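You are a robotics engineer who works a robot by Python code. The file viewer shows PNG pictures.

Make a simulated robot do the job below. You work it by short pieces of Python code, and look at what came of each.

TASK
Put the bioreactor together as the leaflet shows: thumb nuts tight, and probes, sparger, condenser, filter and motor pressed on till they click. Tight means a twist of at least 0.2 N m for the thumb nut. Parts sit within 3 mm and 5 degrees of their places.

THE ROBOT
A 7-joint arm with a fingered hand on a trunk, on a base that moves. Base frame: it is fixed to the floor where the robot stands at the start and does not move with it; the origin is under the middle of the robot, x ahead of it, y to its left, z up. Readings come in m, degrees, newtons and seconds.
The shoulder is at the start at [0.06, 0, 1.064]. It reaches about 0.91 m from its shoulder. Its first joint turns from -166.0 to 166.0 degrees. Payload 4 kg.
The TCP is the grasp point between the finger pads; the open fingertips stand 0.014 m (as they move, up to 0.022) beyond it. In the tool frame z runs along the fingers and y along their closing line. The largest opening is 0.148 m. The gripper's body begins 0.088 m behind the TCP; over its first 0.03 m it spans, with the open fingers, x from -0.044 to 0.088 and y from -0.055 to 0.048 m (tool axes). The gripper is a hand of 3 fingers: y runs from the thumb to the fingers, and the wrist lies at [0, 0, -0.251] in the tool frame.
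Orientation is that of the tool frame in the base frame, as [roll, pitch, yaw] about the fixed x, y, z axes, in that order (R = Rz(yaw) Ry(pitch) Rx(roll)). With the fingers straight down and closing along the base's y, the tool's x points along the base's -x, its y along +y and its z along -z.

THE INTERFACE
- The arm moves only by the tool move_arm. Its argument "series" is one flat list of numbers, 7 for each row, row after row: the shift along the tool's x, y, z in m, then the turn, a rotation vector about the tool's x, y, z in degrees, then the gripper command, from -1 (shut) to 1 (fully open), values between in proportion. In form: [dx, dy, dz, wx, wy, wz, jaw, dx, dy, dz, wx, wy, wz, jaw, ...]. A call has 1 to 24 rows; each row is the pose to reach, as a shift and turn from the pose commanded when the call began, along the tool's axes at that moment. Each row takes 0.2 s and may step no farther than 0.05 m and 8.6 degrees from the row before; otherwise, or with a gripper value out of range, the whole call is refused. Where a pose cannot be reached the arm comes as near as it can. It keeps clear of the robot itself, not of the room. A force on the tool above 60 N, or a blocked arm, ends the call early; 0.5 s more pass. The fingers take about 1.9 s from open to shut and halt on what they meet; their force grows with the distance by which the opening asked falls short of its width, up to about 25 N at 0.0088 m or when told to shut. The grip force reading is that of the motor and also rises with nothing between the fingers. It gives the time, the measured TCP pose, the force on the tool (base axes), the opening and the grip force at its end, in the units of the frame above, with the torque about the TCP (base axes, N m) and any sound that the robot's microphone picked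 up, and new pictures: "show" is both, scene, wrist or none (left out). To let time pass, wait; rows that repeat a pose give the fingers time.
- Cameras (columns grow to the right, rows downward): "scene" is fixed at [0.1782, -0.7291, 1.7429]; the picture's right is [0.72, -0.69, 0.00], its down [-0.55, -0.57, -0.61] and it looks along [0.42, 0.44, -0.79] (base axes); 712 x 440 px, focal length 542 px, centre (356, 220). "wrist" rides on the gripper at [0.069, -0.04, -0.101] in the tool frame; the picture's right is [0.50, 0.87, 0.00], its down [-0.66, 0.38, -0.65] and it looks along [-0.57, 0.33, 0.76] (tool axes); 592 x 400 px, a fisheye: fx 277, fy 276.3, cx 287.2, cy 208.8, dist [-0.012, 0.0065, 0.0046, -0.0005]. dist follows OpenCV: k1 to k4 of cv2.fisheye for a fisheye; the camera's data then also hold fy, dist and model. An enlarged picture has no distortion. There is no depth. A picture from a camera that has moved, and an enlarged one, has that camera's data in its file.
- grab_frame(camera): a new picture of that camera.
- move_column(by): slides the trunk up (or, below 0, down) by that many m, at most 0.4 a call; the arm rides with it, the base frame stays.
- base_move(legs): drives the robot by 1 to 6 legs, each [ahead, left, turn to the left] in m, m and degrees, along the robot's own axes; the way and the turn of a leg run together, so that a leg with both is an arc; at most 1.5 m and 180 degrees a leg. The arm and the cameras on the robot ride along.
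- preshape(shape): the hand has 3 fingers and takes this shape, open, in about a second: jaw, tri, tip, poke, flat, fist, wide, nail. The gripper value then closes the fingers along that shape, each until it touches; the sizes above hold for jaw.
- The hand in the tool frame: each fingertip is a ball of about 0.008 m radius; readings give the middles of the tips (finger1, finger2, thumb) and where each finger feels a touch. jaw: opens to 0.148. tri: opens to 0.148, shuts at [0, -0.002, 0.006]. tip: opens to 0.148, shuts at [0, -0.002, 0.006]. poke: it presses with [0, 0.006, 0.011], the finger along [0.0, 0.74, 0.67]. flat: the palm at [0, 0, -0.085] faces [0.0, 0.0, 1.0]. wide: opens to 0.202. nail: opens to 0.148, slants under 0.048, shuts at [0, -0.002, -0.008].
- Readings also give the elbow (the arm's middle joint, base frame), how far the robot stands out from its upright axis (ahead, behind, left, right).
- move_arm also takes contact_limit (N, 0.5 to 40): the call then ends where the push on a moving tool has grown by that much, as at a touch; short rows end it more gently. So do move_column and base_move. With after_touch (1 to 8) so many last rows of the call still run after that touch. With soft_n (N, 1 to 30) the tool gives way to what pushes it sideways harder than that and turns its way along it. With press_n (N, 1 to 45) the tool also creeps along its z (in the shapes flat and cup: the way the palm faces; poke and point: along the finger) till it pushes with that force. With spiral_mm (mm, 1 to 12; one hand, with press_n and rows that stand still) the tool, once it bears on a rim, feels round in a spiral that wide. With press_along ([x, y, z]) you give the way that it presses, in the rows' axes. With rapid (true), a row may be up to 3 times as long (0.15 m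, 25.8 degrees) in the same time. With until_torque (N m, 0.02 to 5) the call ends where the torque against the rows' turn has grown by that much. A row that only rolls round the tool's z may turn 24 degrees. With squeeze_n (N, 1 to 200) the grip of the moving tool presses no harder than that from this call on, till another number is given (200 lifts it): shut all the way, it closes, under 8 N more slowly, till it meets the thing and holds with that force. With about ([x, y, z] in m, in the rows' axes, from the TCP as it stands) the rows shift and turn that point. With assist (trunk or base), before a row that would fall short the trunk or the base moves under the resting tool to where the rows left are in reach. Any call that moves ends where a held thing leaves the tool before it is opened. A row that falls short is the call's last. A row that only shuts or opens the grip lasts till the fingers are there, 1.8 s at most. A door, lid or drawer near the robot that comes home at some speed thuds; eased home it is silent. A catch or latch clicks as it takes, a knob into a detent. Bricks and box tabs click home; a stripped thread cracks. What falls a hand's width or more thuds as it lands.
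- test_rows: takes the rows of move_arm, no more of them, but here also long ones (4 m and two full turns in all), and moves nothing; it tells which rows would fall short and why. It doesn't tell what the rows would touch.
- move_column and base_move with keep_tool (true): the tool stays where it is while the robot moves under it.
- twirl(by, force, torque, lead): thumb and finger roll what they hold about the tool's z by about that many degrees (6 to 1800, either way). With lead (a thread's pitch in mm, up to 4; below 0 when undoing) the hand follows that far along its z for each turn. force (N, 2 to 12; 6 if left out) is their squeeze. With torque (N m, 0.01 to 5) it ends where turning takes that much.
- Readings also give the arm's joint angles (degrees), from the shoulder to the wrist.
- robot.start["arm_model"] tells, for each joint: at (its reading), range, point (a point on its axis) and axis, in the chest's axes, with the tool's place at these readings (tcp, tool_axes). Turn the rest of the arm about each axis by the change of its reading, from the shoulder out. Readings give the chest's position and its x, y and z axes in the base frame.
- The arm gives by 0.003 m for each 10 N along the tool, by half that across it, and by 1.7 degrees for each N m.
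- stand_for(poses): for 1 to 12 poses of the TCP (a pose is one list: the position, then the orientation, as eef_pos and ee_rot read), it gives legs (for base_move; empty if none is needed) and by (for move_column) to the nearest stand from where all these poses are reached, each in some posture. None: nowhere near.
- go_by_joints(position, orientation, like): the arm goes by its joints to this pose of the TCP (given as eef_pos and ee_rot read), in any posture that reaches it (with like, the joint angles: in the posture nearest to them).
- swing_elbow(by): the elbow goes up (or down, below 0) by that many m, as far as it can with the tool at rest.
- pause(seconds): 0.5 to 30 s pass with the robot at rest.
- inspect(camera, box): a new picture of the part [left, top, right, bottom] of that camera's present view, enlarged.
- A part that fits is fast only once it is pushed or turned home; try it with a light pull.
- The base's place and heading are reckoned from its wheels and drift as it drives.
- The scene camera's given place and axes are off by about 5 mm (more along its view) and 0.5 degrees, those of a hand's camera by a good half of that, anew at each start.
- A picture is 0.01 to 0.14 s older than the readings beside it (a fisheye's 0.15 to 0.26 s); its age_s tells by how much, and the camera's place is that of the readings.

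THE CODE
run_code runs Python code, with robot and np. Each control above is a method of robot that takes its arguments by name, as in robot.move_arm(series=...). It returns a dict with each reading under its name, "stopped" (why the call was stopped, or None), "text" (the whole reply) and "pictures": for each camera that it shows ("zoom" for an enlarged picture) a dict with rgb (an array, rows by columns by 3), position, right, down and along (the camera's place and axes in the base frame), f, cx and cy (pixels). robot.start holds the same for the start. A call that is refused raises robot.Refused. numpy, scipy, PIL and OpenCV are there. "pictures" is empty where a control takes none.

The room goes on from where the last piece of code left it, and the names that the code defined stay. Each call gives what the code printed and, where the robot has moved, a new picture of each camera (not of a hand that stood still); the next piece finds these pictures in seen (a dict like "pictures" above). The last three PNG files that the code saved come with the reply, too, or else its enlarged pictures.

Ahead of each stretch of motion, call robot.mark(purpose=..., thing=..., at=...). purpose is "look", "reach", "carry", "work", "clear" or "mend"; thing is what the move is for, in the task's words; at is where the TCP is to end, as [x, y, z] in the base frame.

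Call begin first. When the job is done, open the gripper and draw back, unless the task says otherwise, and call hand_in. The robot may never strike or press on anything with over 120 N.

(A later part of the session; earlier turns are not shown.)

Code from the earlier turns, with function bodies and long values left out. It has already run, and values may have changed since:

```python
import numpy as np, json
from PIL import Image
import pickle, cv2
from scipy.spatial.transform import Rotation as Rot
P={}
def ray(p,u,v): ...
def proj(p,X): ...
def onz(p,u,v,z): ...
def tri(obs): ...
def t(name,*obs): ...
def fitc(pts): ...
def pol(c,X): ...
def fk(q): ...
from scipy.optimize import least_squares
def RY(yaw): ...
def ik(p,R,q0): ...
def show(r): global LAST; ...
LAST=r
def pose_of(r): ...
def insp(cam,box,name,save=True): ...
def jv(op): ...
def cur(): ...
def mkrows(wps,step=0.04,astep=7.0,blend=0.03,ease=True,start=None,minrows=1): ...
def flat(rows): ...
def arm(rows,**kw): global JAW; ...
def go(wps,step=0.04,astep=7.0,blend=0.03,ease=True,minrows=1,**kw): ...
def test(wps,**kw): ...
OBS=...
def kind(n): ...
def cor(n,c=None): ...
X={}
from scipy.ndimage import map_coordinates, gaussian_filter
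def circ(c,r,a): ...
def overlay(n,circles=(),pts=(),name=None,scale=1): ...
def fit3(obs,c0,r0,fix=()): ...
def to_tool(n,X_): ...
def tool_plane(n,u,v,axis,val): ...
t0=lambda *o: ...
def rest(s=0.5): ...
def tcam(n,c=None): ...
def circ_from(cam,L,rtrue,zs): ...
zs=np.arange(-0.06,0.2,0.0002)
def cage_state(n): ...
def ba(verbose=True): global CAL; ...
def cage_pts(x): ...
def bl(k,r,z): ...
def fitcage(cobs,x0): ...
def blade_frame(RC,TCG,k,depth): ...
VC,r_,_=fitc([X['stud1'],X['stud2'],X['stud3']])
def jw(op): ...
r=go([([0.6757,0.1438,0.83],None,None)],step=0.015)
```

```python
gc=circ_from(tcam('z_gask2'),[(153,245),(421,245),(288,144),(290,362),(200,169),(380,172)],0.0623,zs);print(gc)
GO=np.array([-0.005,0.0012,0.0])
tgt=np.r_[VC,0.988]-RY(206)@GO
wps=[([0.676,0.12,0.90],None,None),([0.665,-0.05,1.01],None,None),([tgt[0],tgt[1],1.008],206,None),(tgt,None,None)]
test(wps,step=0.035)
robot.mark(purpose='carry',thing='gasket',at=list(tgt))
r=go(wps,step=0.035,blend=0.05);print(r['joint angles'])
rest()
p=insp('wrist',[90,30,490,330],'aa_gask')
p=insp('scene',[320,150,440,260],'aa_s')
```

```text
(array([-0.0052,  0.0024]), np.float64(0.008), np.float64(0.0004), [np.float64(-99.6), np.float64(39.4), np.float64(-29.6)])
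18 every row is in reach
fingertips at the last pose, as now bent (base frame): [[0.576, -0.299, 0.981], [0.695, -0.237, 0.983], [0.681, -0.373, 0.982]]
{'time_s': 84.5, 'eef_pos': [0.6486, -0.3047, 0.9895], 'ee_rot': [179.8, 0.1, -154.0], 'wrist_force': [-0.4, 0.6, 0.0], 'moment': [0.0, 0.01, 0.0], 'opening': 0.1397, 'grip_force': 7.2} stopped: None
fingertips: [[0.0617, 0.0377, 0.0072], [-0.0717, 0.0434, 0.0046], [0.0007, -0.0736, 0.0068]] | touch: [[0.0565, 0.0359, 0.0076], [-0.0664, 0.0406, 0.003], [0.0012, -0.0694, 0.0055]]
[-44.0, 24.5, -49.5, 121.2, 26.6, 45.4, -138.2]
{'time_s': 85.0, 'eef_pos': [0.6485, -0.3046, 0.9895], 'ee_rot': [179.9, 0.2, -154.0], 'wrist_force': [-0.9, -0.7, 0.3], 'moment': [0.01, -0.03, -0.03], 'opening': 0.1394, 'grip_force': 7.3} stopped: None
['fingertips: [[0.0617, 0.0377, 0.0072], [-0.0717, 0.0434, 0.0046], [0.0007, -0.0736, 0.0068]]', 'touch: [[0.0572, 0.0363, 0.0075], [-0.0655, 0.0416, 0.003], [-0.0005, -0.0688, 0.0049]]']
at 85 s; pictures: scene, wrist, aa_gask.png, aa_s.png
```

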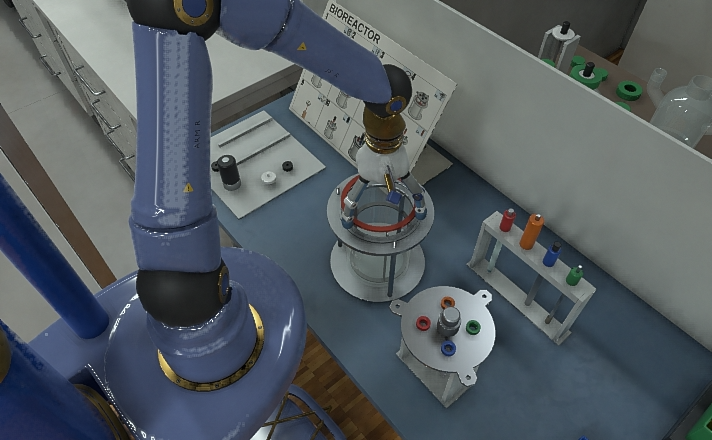

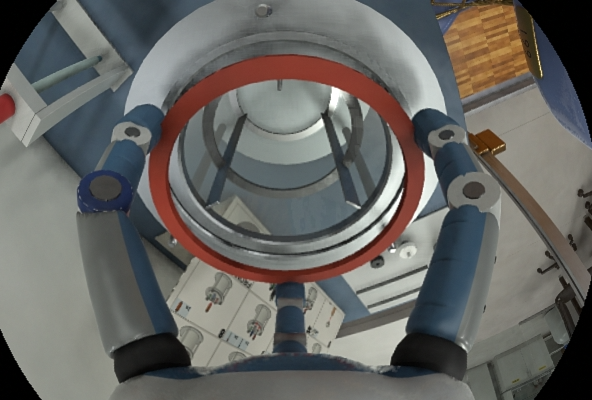

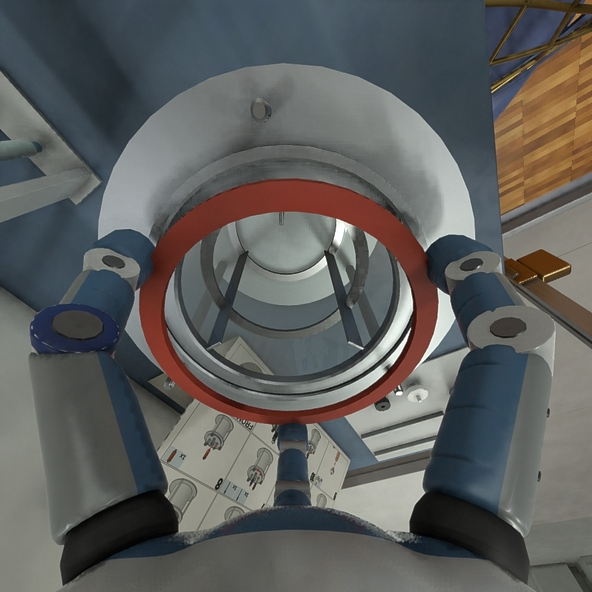

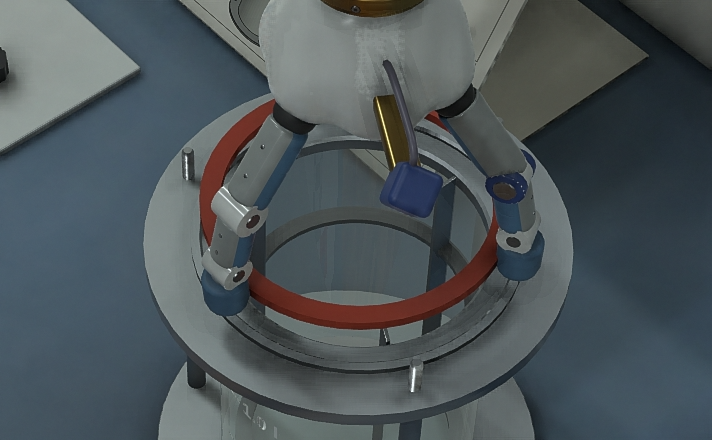

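```python
def edgefit(cam,parts,x0,free=(0,1,2),win=(7,4,2.5),chan=None,draw=None,minG=3.0,sig=1.0):
    """parts: list of (r,dz,a0,a1[,sign]); x=[cx,cy,z,tx,ty,dr]; circle normal tilted by tx,ty"""
    im=cam['rgb'].astype(float)
    ims=[gaussian_filter(im[...,k],sig) for k in range(3)] if chan is None else [gaussian_filter(chan(im),sig)]
    x=np.r_[x0,np.zeros(6-len(x0))].astype(float);free=list(free)
    A=[(r,dz,np.radians(np.linspace(a0,a1,max(6,int(abs(a1-a0)/3))))) for r,dz,a0,a1 in [q[:4] for q in parts]]
    def pts(x,da=0):
        R=Rot.from_rotvec([x[3],x[4],0]).as_matrix()
        return proj(cam,np.concatenate([np.c_[(r+x[5])*np.cos(a+da),(r+x[5])*np.sin(a+da),np.full(len(a),dz)]@R.T+x[:3] for r,dz,a in A]))
    H,W=im.shape[:2]
    for w in win:
        q=pts(x);tt=pts(x,0.01)-q;tt/=np.linalg.norm(tt,axis=1)[:,None];nn=np.c_[tt[:,1],-tt[:,0]]
        s=np.arange(-w,w+0.01,0.25);S=q[:,None,:]+s[None,:,None]*nn[:,None,:]
        G=np.sqrt(sum((np.gradient(map_coordinates(I,[S[...,1],S[...,0]],order=1,mode='nearest'),0.25,axis=1))**2 for I in ims)/len(ims))
        k=G.argmax(1);ok=(G.max(1)>minG)&(k>0)&(k<len(s)-1)&(q[:,0]>2)&(q[:,0]<W-3)&(q[:,1]>2)&(q[:,1]<H-3)
        E=q+s[k][:,None]*nn
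        def res(y):
            xx=x.copy();xx[free]=y;return ((pts(xx)-E)*nn).sum(1)[ok]
        sol=least_squares(res,x[free],loss='cauchy',f_scale=0.7,x_scale=np.array([.001,.001,.001,.01,.01,.001])[free]);x[free]=sol.x
    if draw is not None:
        for (u,v),o in zip(pts(x),ok): cv2.circle(draw,(int(round(u)),int(round(v))),1,(0,255,0) if o else (255,0,255),-1)
    return x,round(float(np.median(np.abs(sol.fun))),2),int(ok.sum())
def canvas(n): return np.ascontiguousarray(P[n]['rgb']).copy()
def sv(im,name): Image.fromarray(im).save(name+'.png')
cam=tcam('aa_gask');im=canvas('aa_gask')
red=lambda I:I[...,0]-0.5*(I[...,1]+I[...,2])
gk=edgefit(cam,[(0.0623,0,-90,30),(0.0715,0,45,135),(0.0715,0,165,255)],[-0.005,0.003,0.007],free=(0,1,2),chan=red,draw=im);print('gasket',gk)
gk2=edgefit(cam,[(0.0623,0,-90,30),(0.0715,0,45,135),(0.0715,0,165,255)],gk[0],free=(0,1,2,3,4),chan=red);print('gasket tilt',gk2)
fl=edgefit(cam,[(0.1,0,-82,25),(0.1,0,60,105),(0.1,0,195,235)],[-0.005,0.001,0.031],free=(0,1,2),draw=im);print('flange',fl)
sv(im,'fit')
print('studs',[onz(cam,u,v,fl[0][2]-0.018) for u,v in [(261,110),(170,386),(399,391)]],fitc([onz(cam,u,v,fl[0][2]-0.018) for u,v in [(261,110),(170,386),(399,391)]]))
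print('expected',to_tool('aa_gask',np.r_[VC,0.958]))
print('touch circle',fitc(LAST['touch']))
```

```text
gasket (array([-0.0054,  0.003 ,  0.0055,  0.    ,  0.    ,  0.    ]), 0.49, 100)
gasket tilt (array([-0.0051,  0.0031,  0.0052,  0.0109,  0.0019,  0.    ]), 0.24, 100)
flange (array([-0.004 ,  0.0011,  0.0327,  0.    ,  0.    ,  0.    ]), 0.24, 55)
studs [array([ 0.0681, -0.0494,  0.0147]), array([-0.0796, -0.0413,  0.0147]), array([-0.0102,  0.0885,  0.0147])] (array([-0.0032,  0.0013]), np.float64(0.08750472224095125), np.float64(4.163336342344337e-17))
expected [-0.0047 -0.      0.0315]
touch circle (array([-0.0057,  0.0025]), np.float64(0.07144930171583541), np.float64(5.551115123125783e-17))
at 85 s; pictures: fit.png
```

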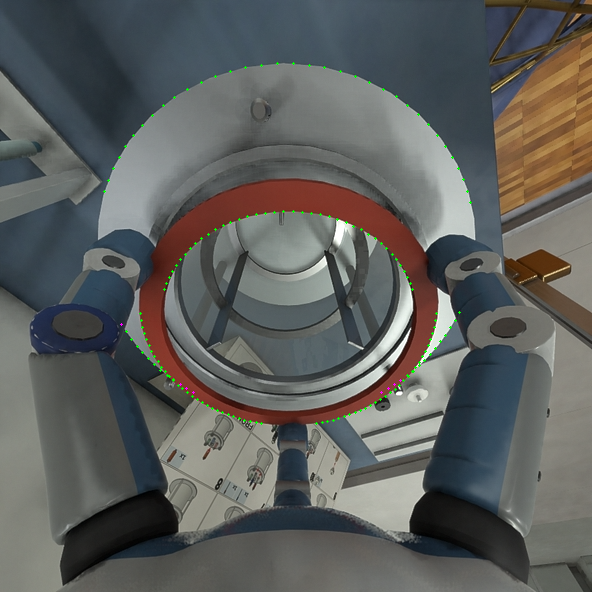

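```python
robot.mark(purpose='carry',thing='gasket',at=[0.648,-0.307,0.972])
r=arm([[0.0014,-0.0019,z,0,0,0,-1] for z in (0.007,0.012,0.015,0.017,0.019,0.021)],contact_limit=2.5)
rest()
p=insp('wrist',[90,30,490,330],'ab_gask',0)
cam=tcam('ab_gask');im=canvas('ab_gask')
gk=edgefit(cam,[(0.0623,0,-90,30),(0.0715,0,45,135),(0.0715,0,165,255)],gk2[0],free=(0,1,2,3,4),chan=red,draw=im);print('gasket',gk)
fl=edgefit(cam,[(0.1,0,-82,25),(0.1,0,60,105),(0.1,0,195,235)],[-0.005,0.003,0.016],free=(0,1,2),draw=im,win=(9,5,2.5));print('flange',fl)
sv(im,'fit')
p=insp('scene',[320,160,440,260],'ab_s')
```

```text
{'time_s': 86.4, 'eef_pos': [0.6482, -0.3068, 0.9788], 'ee_rot': [-179.9, 0.1, -153.9], 'wrist_force': [0.3, 0.3, 1.2], 'moment': [-0.08, -0.01, -0.01], 'opening': 0.141, 'grip_force': 7.0} stopped: stopped in row 4: the force on the tool changed by as much as was asked; the commanded pose now lies on the row's line, as far along as the tool got
fingertips: [[0.0614, 0.0377, 0.0061], [-0.0717, 0.0434, 0.0046], [0.0007, -0.0736, 0.0068]] | touch: [[0.0574, 0.036, 0.0068], [-0.0668, 0.0401, 0.0009], [0.0001, -0.0696, 0.0063]] | stopped in row 4: the force on the tool changed by as much as was asked; the commanded pose now lies on the row's line, as far along as the tool got
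{'time_s': 87.0, 'eef_pos': [0.6481, -0.3068, 0.9787], 'ee_rot': [180.0, 0.1, -153.9], 'wrist_force': [-0.6, 0.0, 0.9], 'moment': [-0.06, -0.01, 0.0], 'opening': 0.1403, 'grip_force': 7.4} stopped: None
['fingertips: [[0.0614, 0.0377, 0.0061], [-0.0717, 0.0434, 0.0046], [0.0007, -0.0736, 0.0068]]', 'touch: [[0.0576, 0.0364, 0.0066], [-0.0669, 0.0401, 0.0019], [0.0004, -0.0692, 0.0064]]']
gasket (array([-0.0054,  0.0029,  0.0049,  0.0063, -0.0015,  0.    ]), 0.02, 99)
flange (array([-0.0051,  0.0025,  0.0201,  0.    ,  0.    ,  0.    ]), 0.22, 60)
at 87 s; pictures: scene, wrist, fit.png, ab_s.png
```

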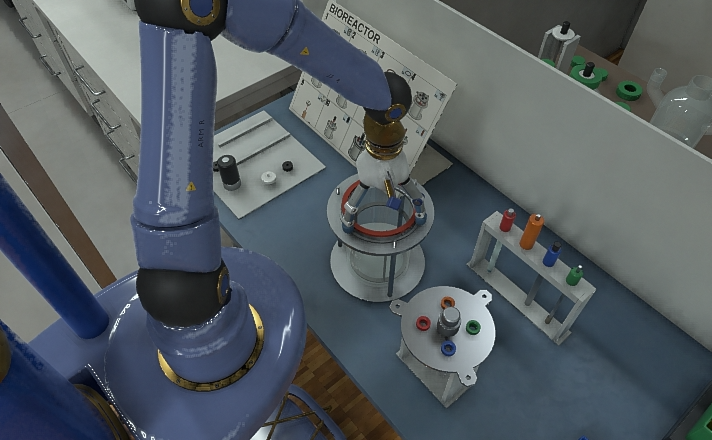

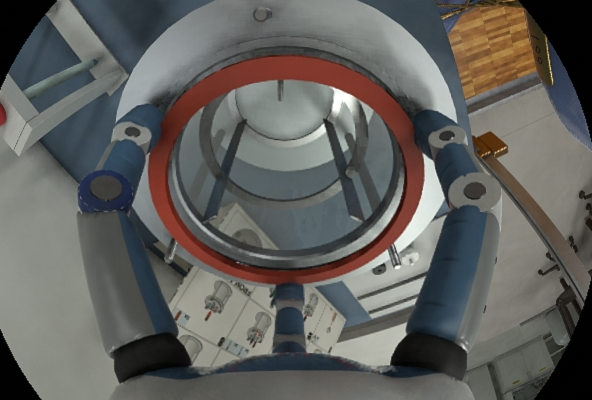

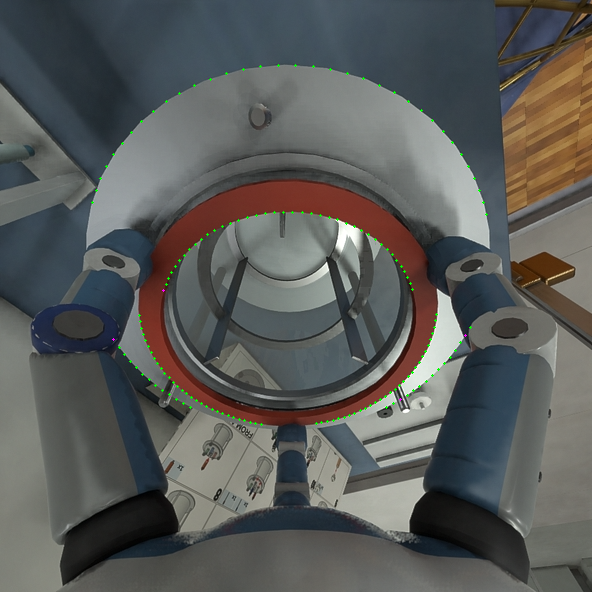

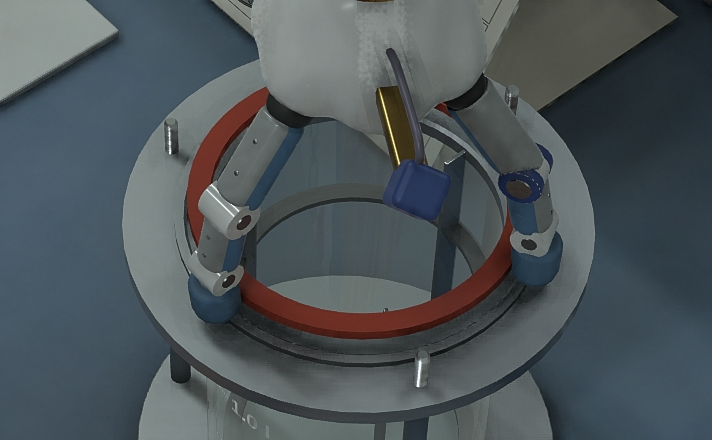

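```python
robot.mark(purpose='clear',thing='gasket',at=[0.648,-0.307,0.979])
r=arm([[0.0002,-0.0003,-0.0003,0,0,0,jw(0.156)]])
robot.mark(purpose='clear',thing='gasket',at=[0.645,-0.32,1.04])
r=go([([0.648,-0.308,1.01],None,None),([0.643,-0.32,1.04],None,None)],step=0.03,squeeze_n=200)
rest()
p=insp('wrist',[140,30,420,270],'ac_gask')
p=insp('scene',[320,160,440,260],'ac_s')
```

```text
{'time_s': 88.5, 'eef_pos': [0.6483, -0.308, 0.9759], 'ee_rot': [179.9, 0.2, -153.9], 'wrist_force': [0.5, 0.6, -0.2], 'moment': [0.02, 0.0, 0.0], 'opening': 0.1547, 'grip_force': 0.0} stopped: None
fingertips: [[0.0737, 0.0431, 0.0044], [-0.075, 0.0438, 0.0027], [-0.0004, -0.0859, 0.0044]]
{'time_s': 89.6, 'eef_pos': [0.6418, -0.3197, 1.0412], 'ee_rot': [180.0, 0.3, -153.9], 'wrist_force': [-0.5, -0.6, -0.1], 'moment': [0.0, -0.02, -0.02], 'opening': 0.1543, 'grip_force': 0.1} stopped: None
fingertips: [[0.0737, 0.0431, 0.0044], [-0.0753, 0.0428, 0.0037], [-0.0004, -0.0859, 0.0044]]
{'time_s': 90.1, 'eef_pos': [0.6415, -0.3198, 1.0407], 'ee_rot': [179.9, 0.2, -153.9], 'wrist_force': [-0.6, 0.5, -0.1], 'moment': [0.02, -0.02, -0.02], 'opening': 0.1543, 'grip_force': 0.2} stopped: None
['fingertips: [[0.0737, 0.0431, 0.0044], [-0.0753, 0.0428, 0.0037], [-0.0004, -0.0859, 0.0044]]']
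at 90 s; pictures: scene, wrist, ac_gask.png, ac_s.png
```

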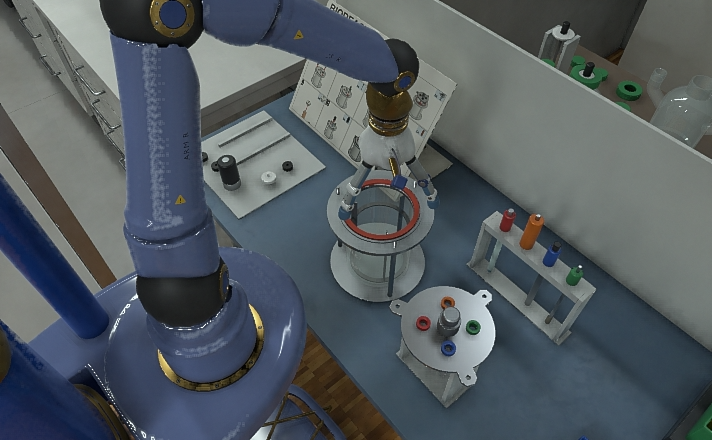

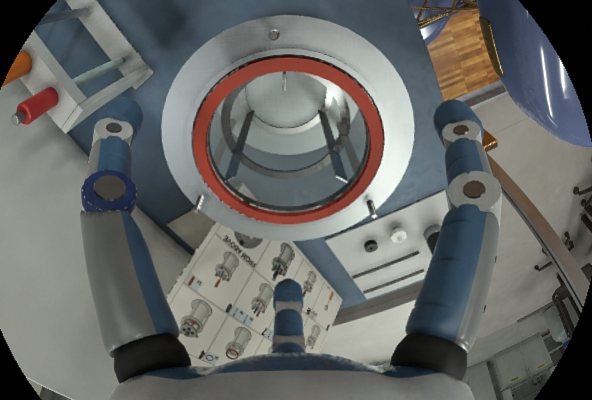

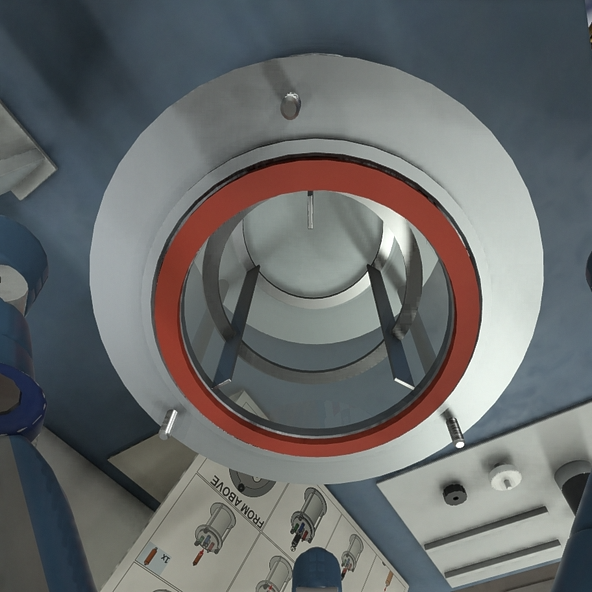

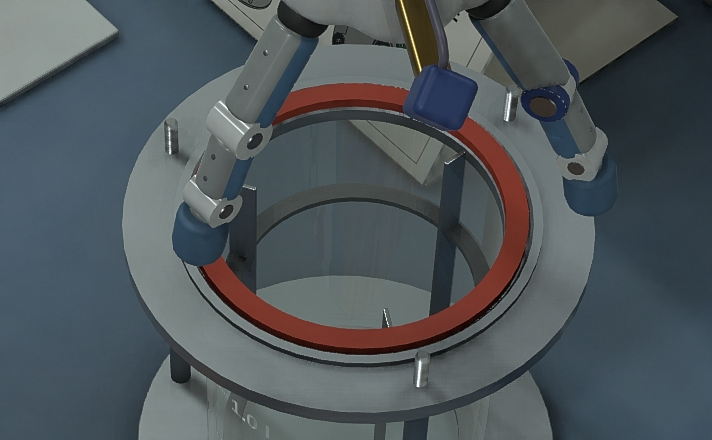

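```python
cam=tcam('ac_gask');im=canvas('ac_gask')
c0=to_tool('ac_gask',np.r_[VC,0.958]);print(c0)
fl=edgefit(cam,[(0.1,0,-130,-45),(0.1,0,-20,230)],c0,free=(0,1,2),draw=im,win=(9,5,2.5));print('flange',fl)
fl2=edgefit(cam,[(0.1,0,-130,-45),(0.1,0,-20,230)],fl[0],free=(0,1,2,3,4),win=(3,2.5));print('flange',fl2)
gk=edgefit(cam,[(0.0623,0,-90,30),(0.0715,0,45,255)],fl[0][:3]-[0,0,0.005],free=(0,1,2,3,4),chan=red,draw=im,win=(9,5,2.5));print('gasket',gk)
sv(im,'fit')
p=insp('wrist',[230,170,350,250],'ac_far');p=insp('scene',[350,215,420,258],'ac_near')
```

```text
[-0.0175  0.0104  0.0828]
flange (array([-0.0157,  0.0102,  0.0839,  0.    ,  0.    ,  0.    ]), 0.22, 109)
flange (array([-0.0157,  0.0102,  0.0838,  0.0026,  0.0018,  0.    ]), 0.21, 109)
gasket (array([-0.0152,  0.0102,  0.0777,  0.0049,  0.0042,  0.    ]), 0.24, 110)
at 90 s; pictures: fit.png, ac_far.png, ac_near.png
```

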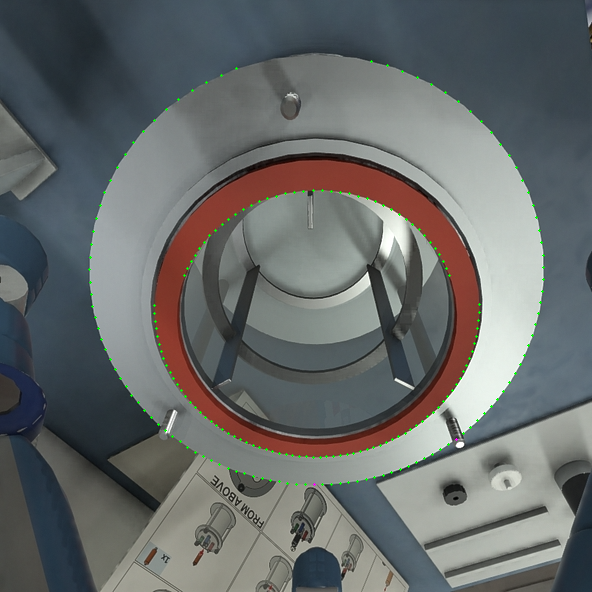

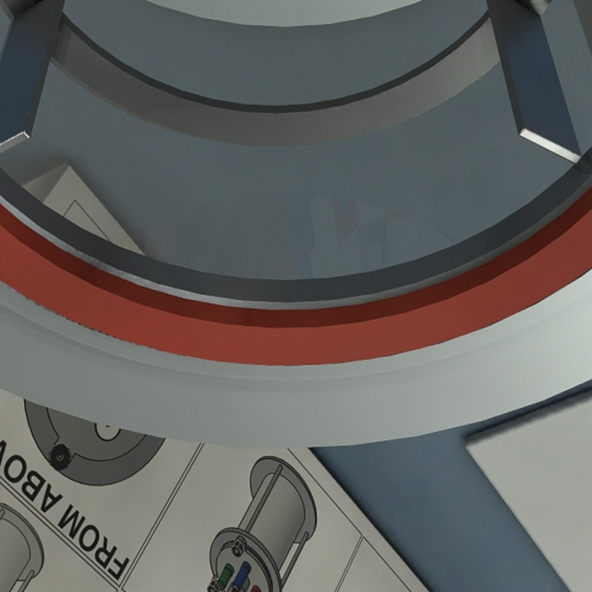

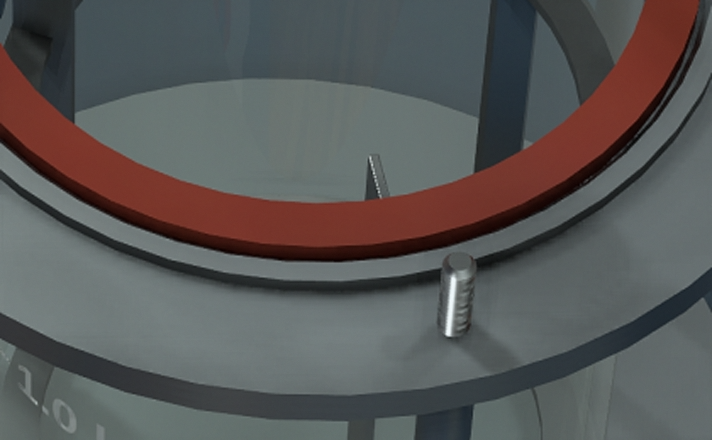

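```python
OBS['stud1']+=[('ac_gask',460,444)];OBS['stud2']+=[('ac_gask',164,435)];OBS['stud3']+=[('ac_gask',290,106)]
robot.mark(purpose='reach',thing='lid',at=[0.5685,-0.5434,1.015])
r=go([([0.58,-0.51,1.045],150,jw(0.08)),([0.5685,-0.5434,1.015],146,jw(0.065))],blend=0.04);print(r['joint angles'])
rest()
p=insp('wrist',[130,30,450,270],'ad_lid')
p=insp('scene',[380,250,520,400],'ad_s')
```

```text
{'time_s': 92.9, 'eef_pos': [0.5682, -0.5443, 1.0153], 'ee_rot': [-179.7, 0.1, 145.7], 'wrist_force': [0.3, 1.1, 0.1], 'moment': [0.01, -0.01, 0.0], 'opening': 0.0619, 'grip_force': 0.1} stopped: None
fingertips: [[0.0326, 0.0189, 0.0055], [-0.0321, 0.019, 0.0054], [0.0, -0.0394, 0.0059]]
[-17.4, 26.3, -65.1, 120.9, 30.5, 51.4, -121.1]
{'time_s': 93.4, 'eef_pos': [0.5682, -0.5442, 1.0155], 'ee_rot': [-179.7, 0.2, 145.8], 'wrist_force': [-0.2, -0.6, 0.5], 'moment': [0.04, 0.04, 0.04], 'opening': 0.0647, 'grip_force': 0.0} stopped: None
['fingertips: [[0.0354, 0.0204, 0.0056], [-0.0346, 0.02, 0.0062], [-0.0003, -0.0415, 0.006]]']
at 93 s; pictures: scene, wrist, ad_lid.png, ad_s.png
```

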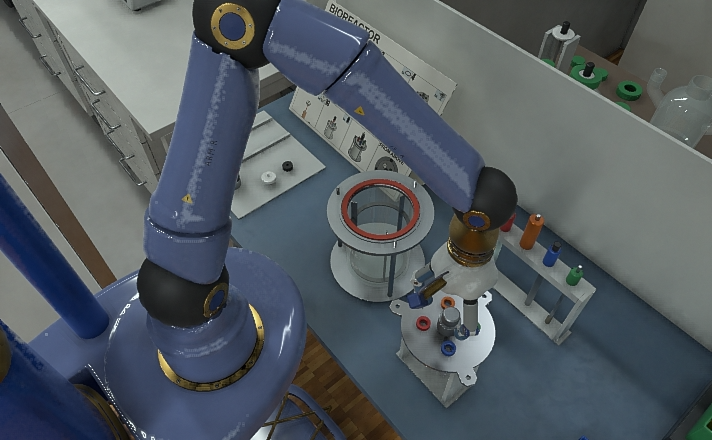

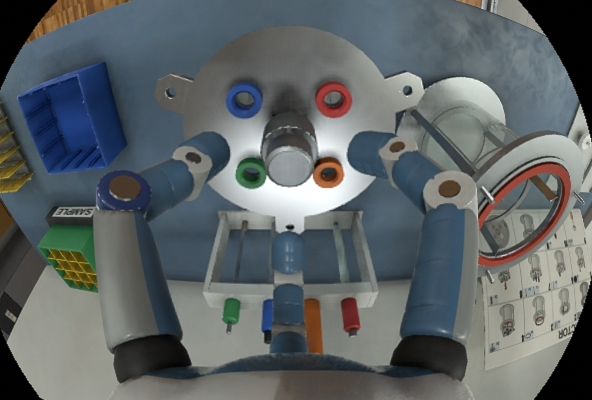

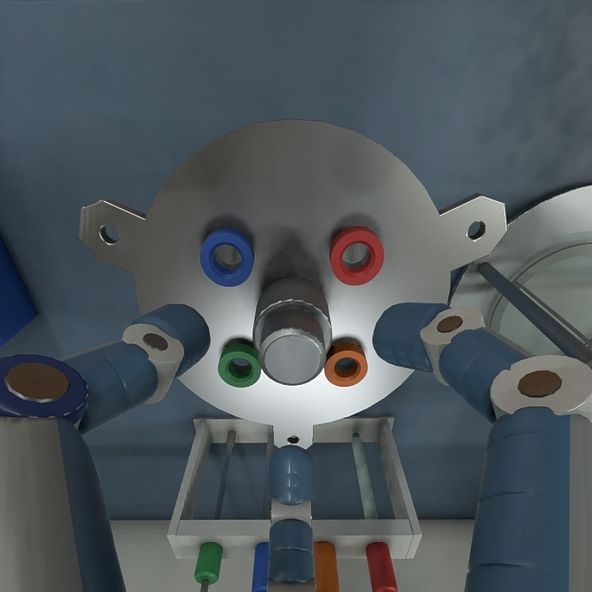

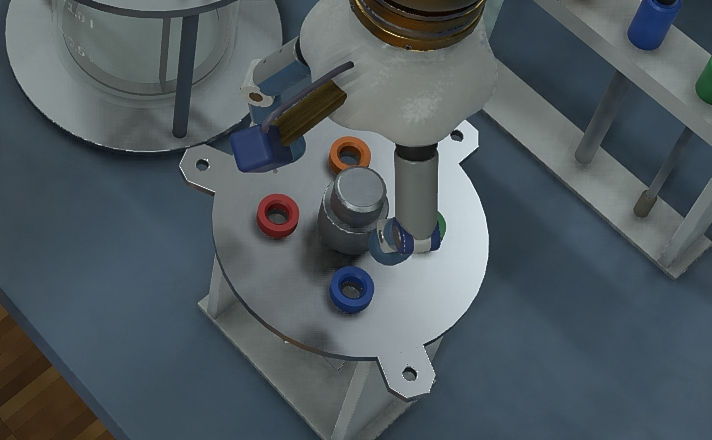

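```python
p=insp('wrist',[215,70,365,200],'ad_hub')
p=insp('wrist',[195,200,385,350],'ad_rack')
OBS['h1']+=[('ad_lid',477,229)];OBS['h2']+=[('ad_lid',293,440)];OBS['h3']+=[('ad_lid',109,234)]
OBS['p_blue']+=[('ad_lid',227,259)];OBS['p_red']+=[('ad_lid',357,258)];OBS['p_green']+=[('ad_lid',239,367)];OBS['p_or']+=[('ad_lid',346,366)];OBS['hub']+=[('ad_lid',292,361)]
ba(['h1','h2','h3','hub','p_blue','p_red','p_green','p_or','stud1','stud2','stud3','nutA','nutB','nutC','filter','motor'])
LC,r_,_=fitc([X['h1'],X['h2'],X['h3']]);print(LC,r_,[pol(LC,X[k]) for k in ('h1','h2','h3','p_blue','p_red','p_green','p_or','hub')])
VC,r_,_=fitc([X['stud1'],X['stud2'],X['stud3']]);print(VC,r_,[pol(VC,X[k]) for k in ('stud1','stud2','stud3')])
```

```text
stud1 [ 0.6204 -0.2205  0.9748] [0.7 1.  1.7]
stud2 [ 0.7406 -0.3079  0.9759] [1.  0.9 1.8]
stud3 [ 0.6111 -0.3804  0.9747] [0.7 0.7 1.6]
h1 [ 0.5362 -0.4617  0.943 ] [0.7 0.8 1.6]
h2 [ 0.6561 -0.5485  0.9444] [0.8 0.8 1.7]
h3 [ 0.5267 -0.6207  0.944 ] [0.9 0.9 1.7]
hub [ 0.5688 -0.5436  0.9857] [0.9 0.8 1.7]
p_or [ 0.598 -0.517  0.951] [0.8 0.8 2.3]
p_blue [ 0.5388 -0.57    0.9497] [0.9 0.8 1.7]
p_red [ 0.5429 -0.5131  0.9479] [1.4 1.1 2.9]
p_green [ 0.5945 -0.5736  0.9501] [1.4 0.9 2.3]
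nutC [0.6815 0.0331 0.7992] [0.9 1.  1.7]
motor [0.5548 0.0855 0.8659] [1.7 2.1 2.6]
nutA [0.5497 0.1992 0.7989] [1.1 1.2 2. ]
nutB [0.5573 0.1499 0.7984] [1.1 1.1 2. ]
filter [0.6223 0.0291 0.8153] [1.  1.1 2.2]
cal mm [-0.5 -2.  -1.8  6.9  0.5  0.5  2.5 -6.1] deg [ 0.38  0.01 -0.18  0.01 -0.19 -0.52  0.13] tool [ 0.0021 -0.0018 -0.0001]
big [('hub', 'ad_lid', [-0.1, -2.8])]
[ 0.5685 -0.5434] 0.08782624438254752 [(np.float64(0.0878), np.float64(111.5)), (np.float64(0.0878), np.float64(-3.4)), (np.float64(0.0878), np.float64(-118.4)), (np.float64(0.0398), np.float64(-138.1)), (np.float64(0.0396), np.float64(130.1)), (np.float64(0.0399), np.float64(-49.2)), (np.float64(0.0396), np.float64(41.9)), (np.float64(0.0004), np.float64(-22.4))]
[ 0.6526 -0.3026] 0.0881940902474143 [(np.float64(0.0882), np.float64(111.4)), (np.float64(0.0882), np.float64(-3.4)), (np.float64(0.0882), np.float64(-118.1))]
at 93 s; pictures: ad_hub.png, ad_rack.png
```

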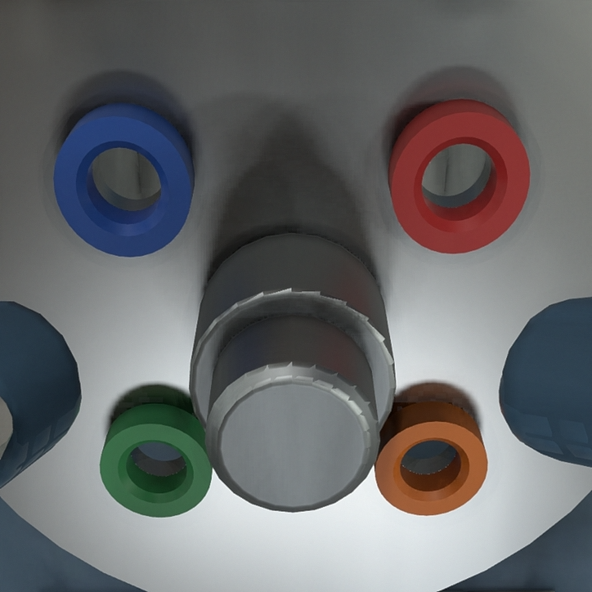

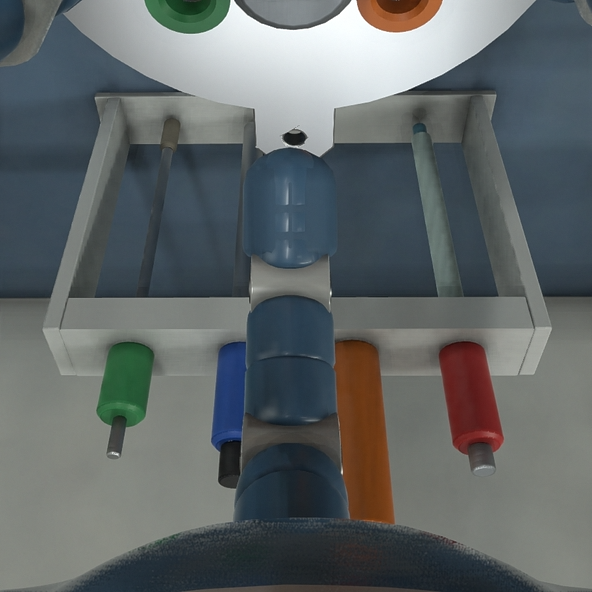

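```python
cam=cor('ad_hub')
def rz(cam,c,L,r0,z0):
    # level circle on the vertical axis c: radius and height from picture points
    def res(x):
        q=proj(cam,circ([c[0],c[1],x[1]],x[0],np.linspace(0,2*np.pi,1441)));o=[]
        for u,v in L:
            d=q-[u,v];i=np.argmin((d**2).sum(1));tt=q[(i+1)%1440]-q[(i-1)%1440];tt/=np.linalg.norm(tt);o.append(d[i,0]*tt[1]-d[i,1]*tt[0])
        return np.array(o)
    s=least_squares(res,[r0,z0],x_scale=0.001);return s.x.round(4),s.fun.round(1)
ct,_=fit3({'ad_hub':[(220,440),(366,440),(293,382),(293,505)]},[*LC,0.986],0.011,fix=(2,));print('top face',ct)
c=ct[:2]
print('shoulder',rz(cam,c,[(293,290),(190,375),(396,375)],0.017,0.968))
print('upper top',rz(cam,c,[(293,365),(207,435),(380,435),(293,512)],0.0125,0.984))
print('base',rz(cam,c,[(293,233),(215,272),(372,272)],0.017,0.944))
for nm,L in dict(blue_out=[(54,183),(193,183),(124,116),(124,257)],blue_ch=[(76,190),(173,190),(124,141),(124,237)],blue_in=[(89,180),(162,180),(125,211)]).items():
    print(nm,fit3({'ad_hub':L},[*X['p_blue'][:2],0.950],0.008,fix=(2,)))
im=canvas('ad_lid');cam=tcam('ad_lid');c0=to_tool('ad_lid',np.r_[LC,0.9437]);print(c0)
ld=edgefit(cam,[(0.075,0,-75,15),(0.075,0,115,140),(0.075,0,160,185)],c0,free=(0,1,5),draw=im);print(ld)
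sv(im,'fit')
```

```text
top face [ 0.5698 -0.5428  0.986   0.0116]
shoulder (array([0.0179, 0.9674]), array([-0. ,  0.1, -0.1]))
upper top (array([0.0138, 0.9849]), array([-0.5, -0.1,  0.9, -0.5]))
base (array([0.0183, 0.9433]), array([ 0. , -0.2,  0.2]))
blue_out (array([ 0.5398, -0.5694,  0.95  ,  0.0117]), np.float64(0.3))
blue_ch (array([ 0.5399, -0.5694,  0.95  ,  0.0081]), np.float64(0.8))
blue_in (array([ 0.5372, -0.5689,  0.95  ,  0.0062]), np.float64(0.0))
[0.0005 0.0012 0.0718]
(array([0.0008, 0.0012, 0.0718, 0.    , 0.    , 0.0002]), 0.22, 46)
at 93 s; pictures: fit.png
```

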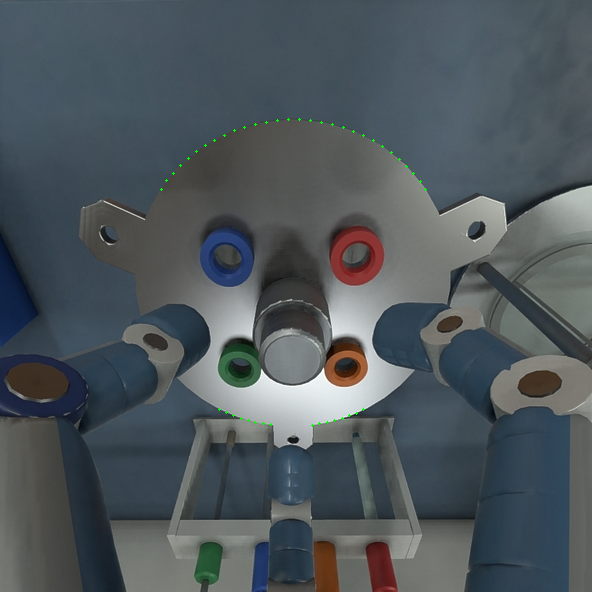

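```python
robot.mark(purpose='reach',thing='lid',at=[0.5685,-0.5434,0.9685])
r=go([([0.5688,-0.5432,0.9685],146,jw(0.052))],step=0.02)
r=arm([[0,0,0,0,0,0,-1]],squeeze_n=200)
rest()
p=insp('wrist',[90,20,490,280],'ae_lid')
```

```text
{'time_s': 94.6, 'eef_pos': [0.5683, -0.5418, 0.9695], 'ee_rot': [180.0, 0.0, 145.8], 'wrist_force': [-0.9, 0.5, -1.3], 'moment': [-0.03, -0.01, 0.03], 'opening': 0.0518, 'grip_force': 0.2} stopped: None
fingertips: [[0.0287, 0.0171, 0.006], [-0.0284, 0.0173, 0.0062], [0.0001, -0.0341, 0.0052]]
{'time_s': 96.1, 'eef_pos': [0.5683, -0.5418, 0.969], 'ee_rot': [179.9, 0.0, 145.8], 'wrist_force': [-0.1, 0.4, 0.4], 'moment': [-0.05, -0.01, 0.0], 'opening': 0.0341, 'grip_force': 17.5} stopped: None
mean force: [-0.39, -0.03, 0.18] | fingertips: [[0.0182, 0.0112, 0.0045], [-0.0174, 0.0111, 0.0049], [-0.0008, -0.0256, 0.0048]] | touch: [[0.0137, 0.0089, 0.0044], [-0.0144, 0.0085, 0.005], [0.0003, -0.0198, 0.005]]
{'time_s': 96.6, 'eef_pos': [0.5683, -0.5418, 0.969], 'ee_rot': [-180.0, 0.0, 145.8], 'wrist_force': [-0.5, 0.6, 0.4], 'moment': [0.01, 0.01, 0.01], 'opening': 0.0344, 'grip_force': 17.2} stopped: None
['fingertips: [[0.0182, 0.0112, 0.0045], [-0.0174, 0.0111, 0.0049], [-0.0008, -0.0256, 0.0048]]', 'touch: [[0.014, 0.0088, 0.0053], [-0.0148, 0.0074, 0.0047], [-0.0001, -0.0193, 0.0054]]']
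at 97 s; pictures: scene, wrist, ae_lid.png
```

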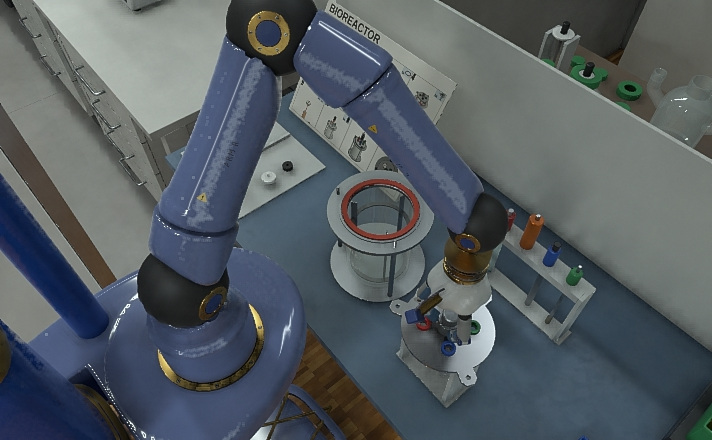

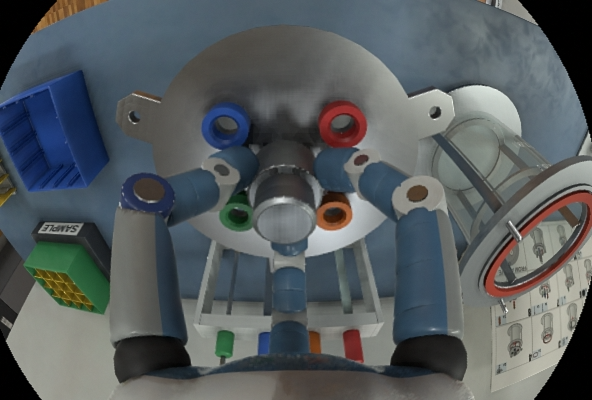

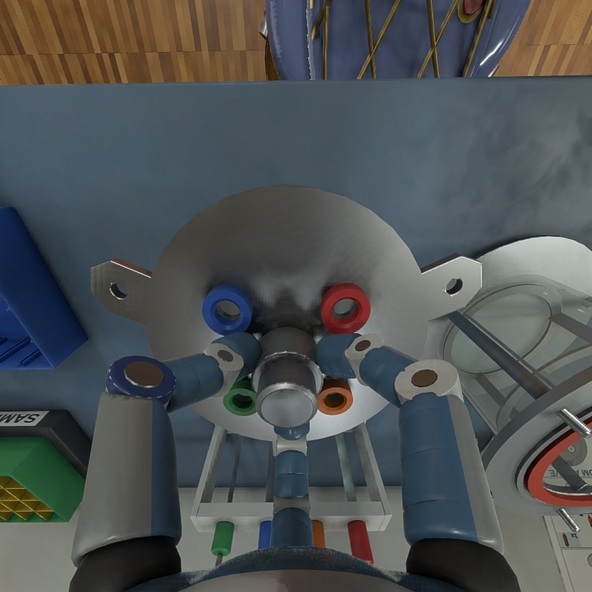

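```python
def lidfit(n,x0,draw=None):
    cam=tcam(n)
    return edgefit(cam,[(0.0752,0,-78,18),(0.0752,0,108,138),(0.0752,0,162,192),(0.0752,0,-112,-102),(0.0752,0,42,52)],x0,free=(0,1,2),draw=draw)
l0=lidfit('ae_lid',[0,-0.001,0.0255]);print(l0)
robot.mark(purpose='carry',thing='lid',at=[0.5683,-0.5418,0.99])
r=go([([0.5683,-0.5418,0.99],None,None)],step=0.01)
rest(1.0)
p=insp('wrist',[90,20,490,280],'af_lid',0);im=canvas('af_lid');print(lidfit('af_lid',l0[0],im));sv(im,'fit')
p=insp('scene',[380,260,520,410],'af_s')
```

```text
(array([ 0.0011, -0.0022,  0.0253,  0.    ,  0.    ,  0.    ]), 0.23, 59)
{'time_s': 97.9, 'eef_pos': [0.5703, -0.5425, 0.9905], 'ee_rot': [179.9, -0.1, 145.8], 'wrist_force': [0.7, 0.3, -11.3], 'moment': [0.05, -0.03, -0.01], 'opening': 0.0333, 'grip_force': 25.1} stopped: None
fingertips: [[0.0173, 0.0107, 0.0055], [-0.0174, 0.0111, 0.0049], [0.0005, -0.0238, 0.0054]] | touch: [[0.0139, 0.0094, 0.0045], [-0.0147, 0.0069, 0.0049], [-0.0002, -0.0199, 0.0046]]
{'time_s': 98.9, 'eef_pos': [0.5701, -0.5423, 0.9906], 'ee_rot': [179.9, 0.0, 145.8], 'wrist_force': [0.4, 1.1, -12.9], 'moment': [0.02, 0.0, -0.01], 'opening': 0.0333, 'grip_force': 25.1} stopped: None
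['fingertips: [[0.0173, 0.0107, 0.0055], [-0.0174, 0.0111, 0.0049], [0.0005, -0.0238, 0.0054]]', 'touch: [[0.0143, 0.0093, 0.005], [-0.0153, 0.0078, 0.0046], [0.0001, -0.0196, 0.0053]]']
(array([ 0.0012, -0.0017,  0.0264,  0.    ,  0.    ,  0.    ]), 0.25, 55)
at 99 s; pictures: scene, wrist, fit.png, af_s.png
```

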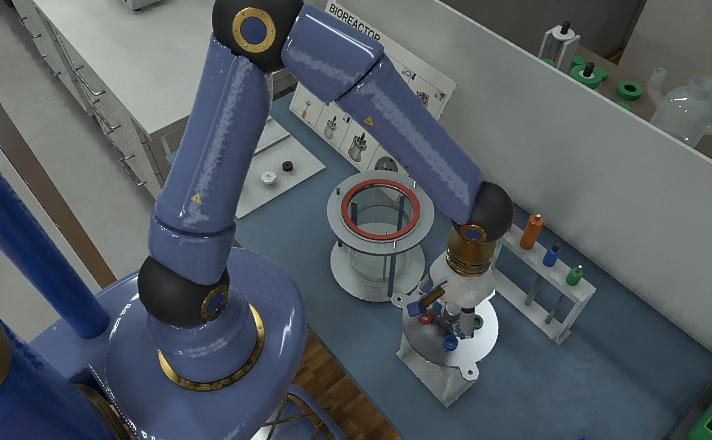

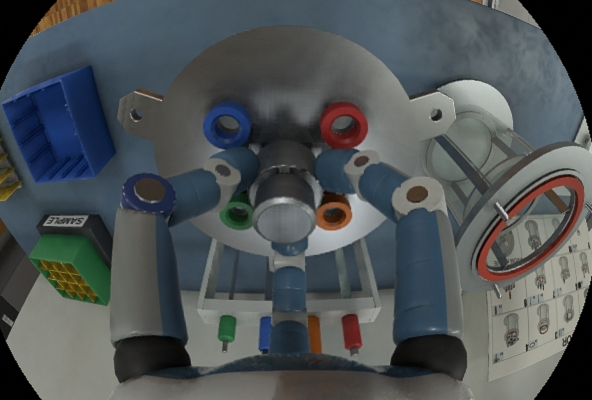

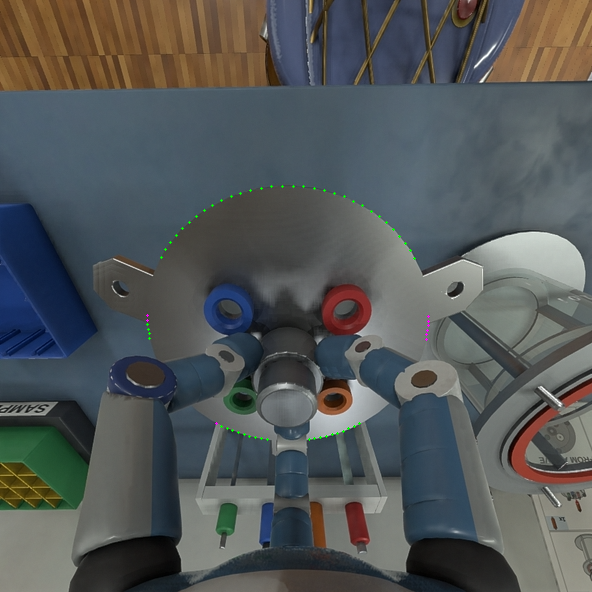

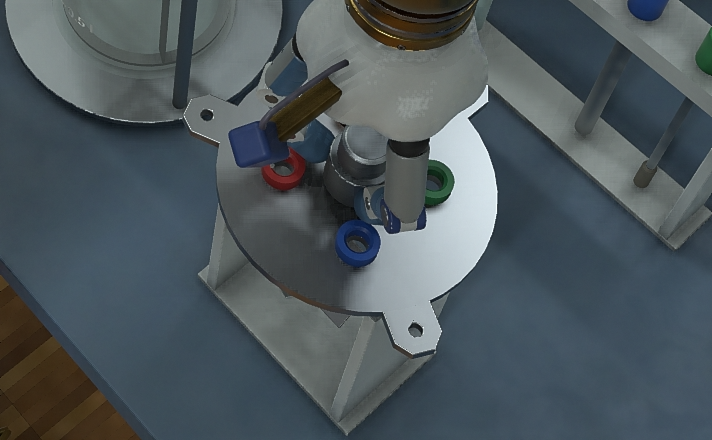

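```python
rest(2.0)
p=insp('wrist',[90,20,490,280],'ag_lid',0);l0=lidfit('ag_lid',l0[0]);print(l0)
print(LAST['joint angles'])
LO=np.array([0.0005,-0.0012,0])
tgt=np.r_[VC,1.175]-RY(145.9)@LO
wps=[([0.5701,-0.5423,1.18],None,None),([tgt[0],tgt[1],1.18],145.9,None),([tgt[0],tgt[1],1.04],None,None)]
test(wps)
```

```text
{'time_s': 100.9, 'eef_pos': [0.5701, -0.5423, 0.9905], 'ee_rot': [179.9, 0.0, 145.8], 'wrist_force': [0.6, 0.8, -13.0], 'moment': [-0.01, 0.01, 0.02], 'opening': 0.0333, 'grip_force': 25.1} stopped: None
['fingertips: [[0.0173, 0.0107, 0.0055], [-0.0174, 0.0111, 0.0049], [0.0005, -0.0238, 0.0054]]', 'touch: [[0.0135, 0.0087, 0.0048], [-0.0146, 0.0076, 0.0054], [-0.0006, -0.0204, 0.0052]]']
(array([ 0.0012, -0.0017,  0.0264,  0.    ,  0.    ,  0.    ]), 0.23, 55)
[-13.6, 28.7, -60.6, 122.2, 34.3, 48.3, -123.9]
17 every row is in reach
fingertips at the last pose, as now bent (base frame): [[0.643, -0.282, 1.034], [0.673, -0.302, 1.034], [0.638, -0.321, 1.034]]
at 101 s; pictures: scene, wrist, 220_zoom.png
```

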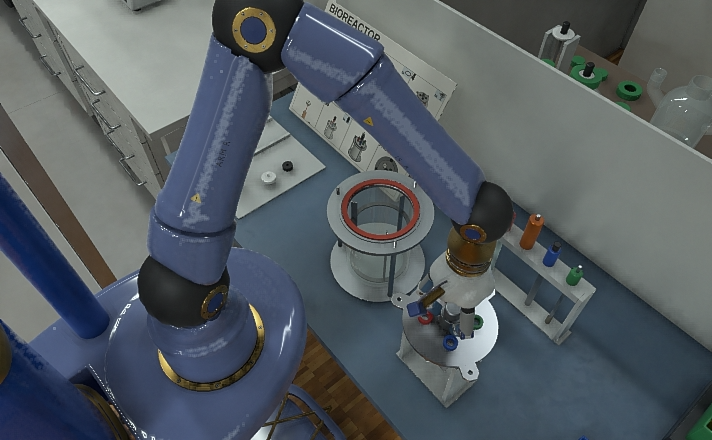

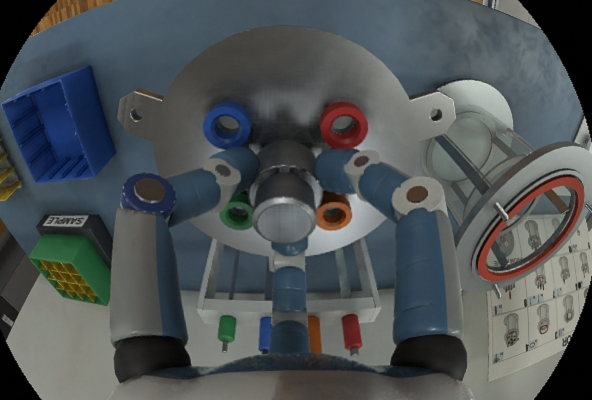

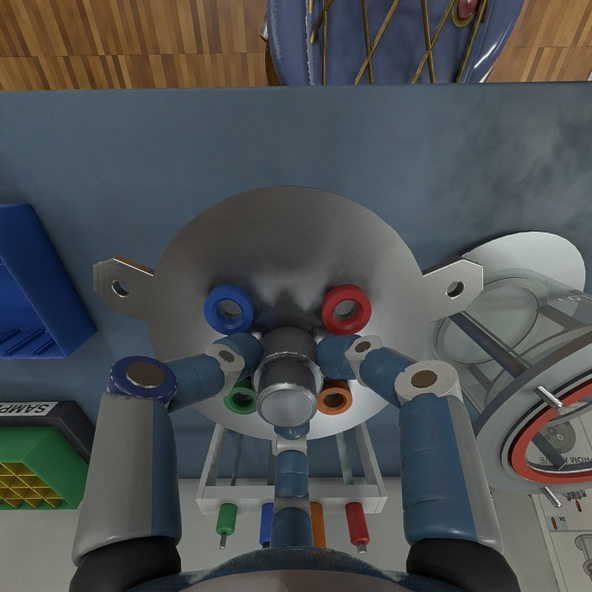

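```python
robot.mark(purpose='carry',thing='lid',at=[tgt[0],tgt[1],1.165])
r=go([([0.5701,-0.5423,1.185],None,None),([tgt[0],tgt[1],1.185],145.9,None),([tgt[0],tgt[1],1.165],None,None)],step=0.025,blend=0.035);print(r['joint angles'])
rest()
p=insp('wrist',[90,20,490,280],'ah_lid',0);print(lidfit('ah_lid',l0[0]))
p=insp('scene',[310,90,470,260],'ah_s')
```

```text
{'time_s': 105.5, 'eef_pos': [0.6522, -0.3012, 1.1635], 'ee_rot': [179.9, -0.1, 145.8], 'wrist_force': [1.1, -0.4, -12.0], 'moment': [0.0, -0.02, -0.02], 'opening': 0.0335, 'grip_force': 24.7} stopped: None
fingertips: [[0.0186, 0.012, 0.0059], [-0.0194, 0.012, 0.0048], [0.0005, -0.0238, 0.0054]] | touch: [[0.0126, 0.0101, 0.0051], [-0.0155, 0.0094, 0.005], [0.0001, -0.0191, 0.0047]]
[-73.4, 26.0, -90.8, 103.7, 26.7, 78.1, -79.2]
{'time_s': 106.0, 'eef_pos': [0.6523, -0.301, 1.1635], 'ee_rot': [179.9, -0.1, 145.8], 'wrist_force': [0.5, -0.3, -13.0], 'moment': [0.03, -0.05, 0.0], 'opening': 0.0335, 'grip_force': 24.7} stopped: None
['fingertips: [[0.0186, 0.012, 0.0059], [-0.0194, 0.012, 0.0048], [0.0005, -0.0238, 0.0054]]', 'touch: [[0.0132, 0.0096, 0.0042], [-0.015, 0.0095, 0.0052], [0.0007, -0.019, 0.0049]]']
(array([ 0.0009, -0.0015,  0.0272,  0.    ,  0.    ,  0.    ]), 0.27, 53)
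at 106 s; pictures: scene, wrist, ah_s.png
```

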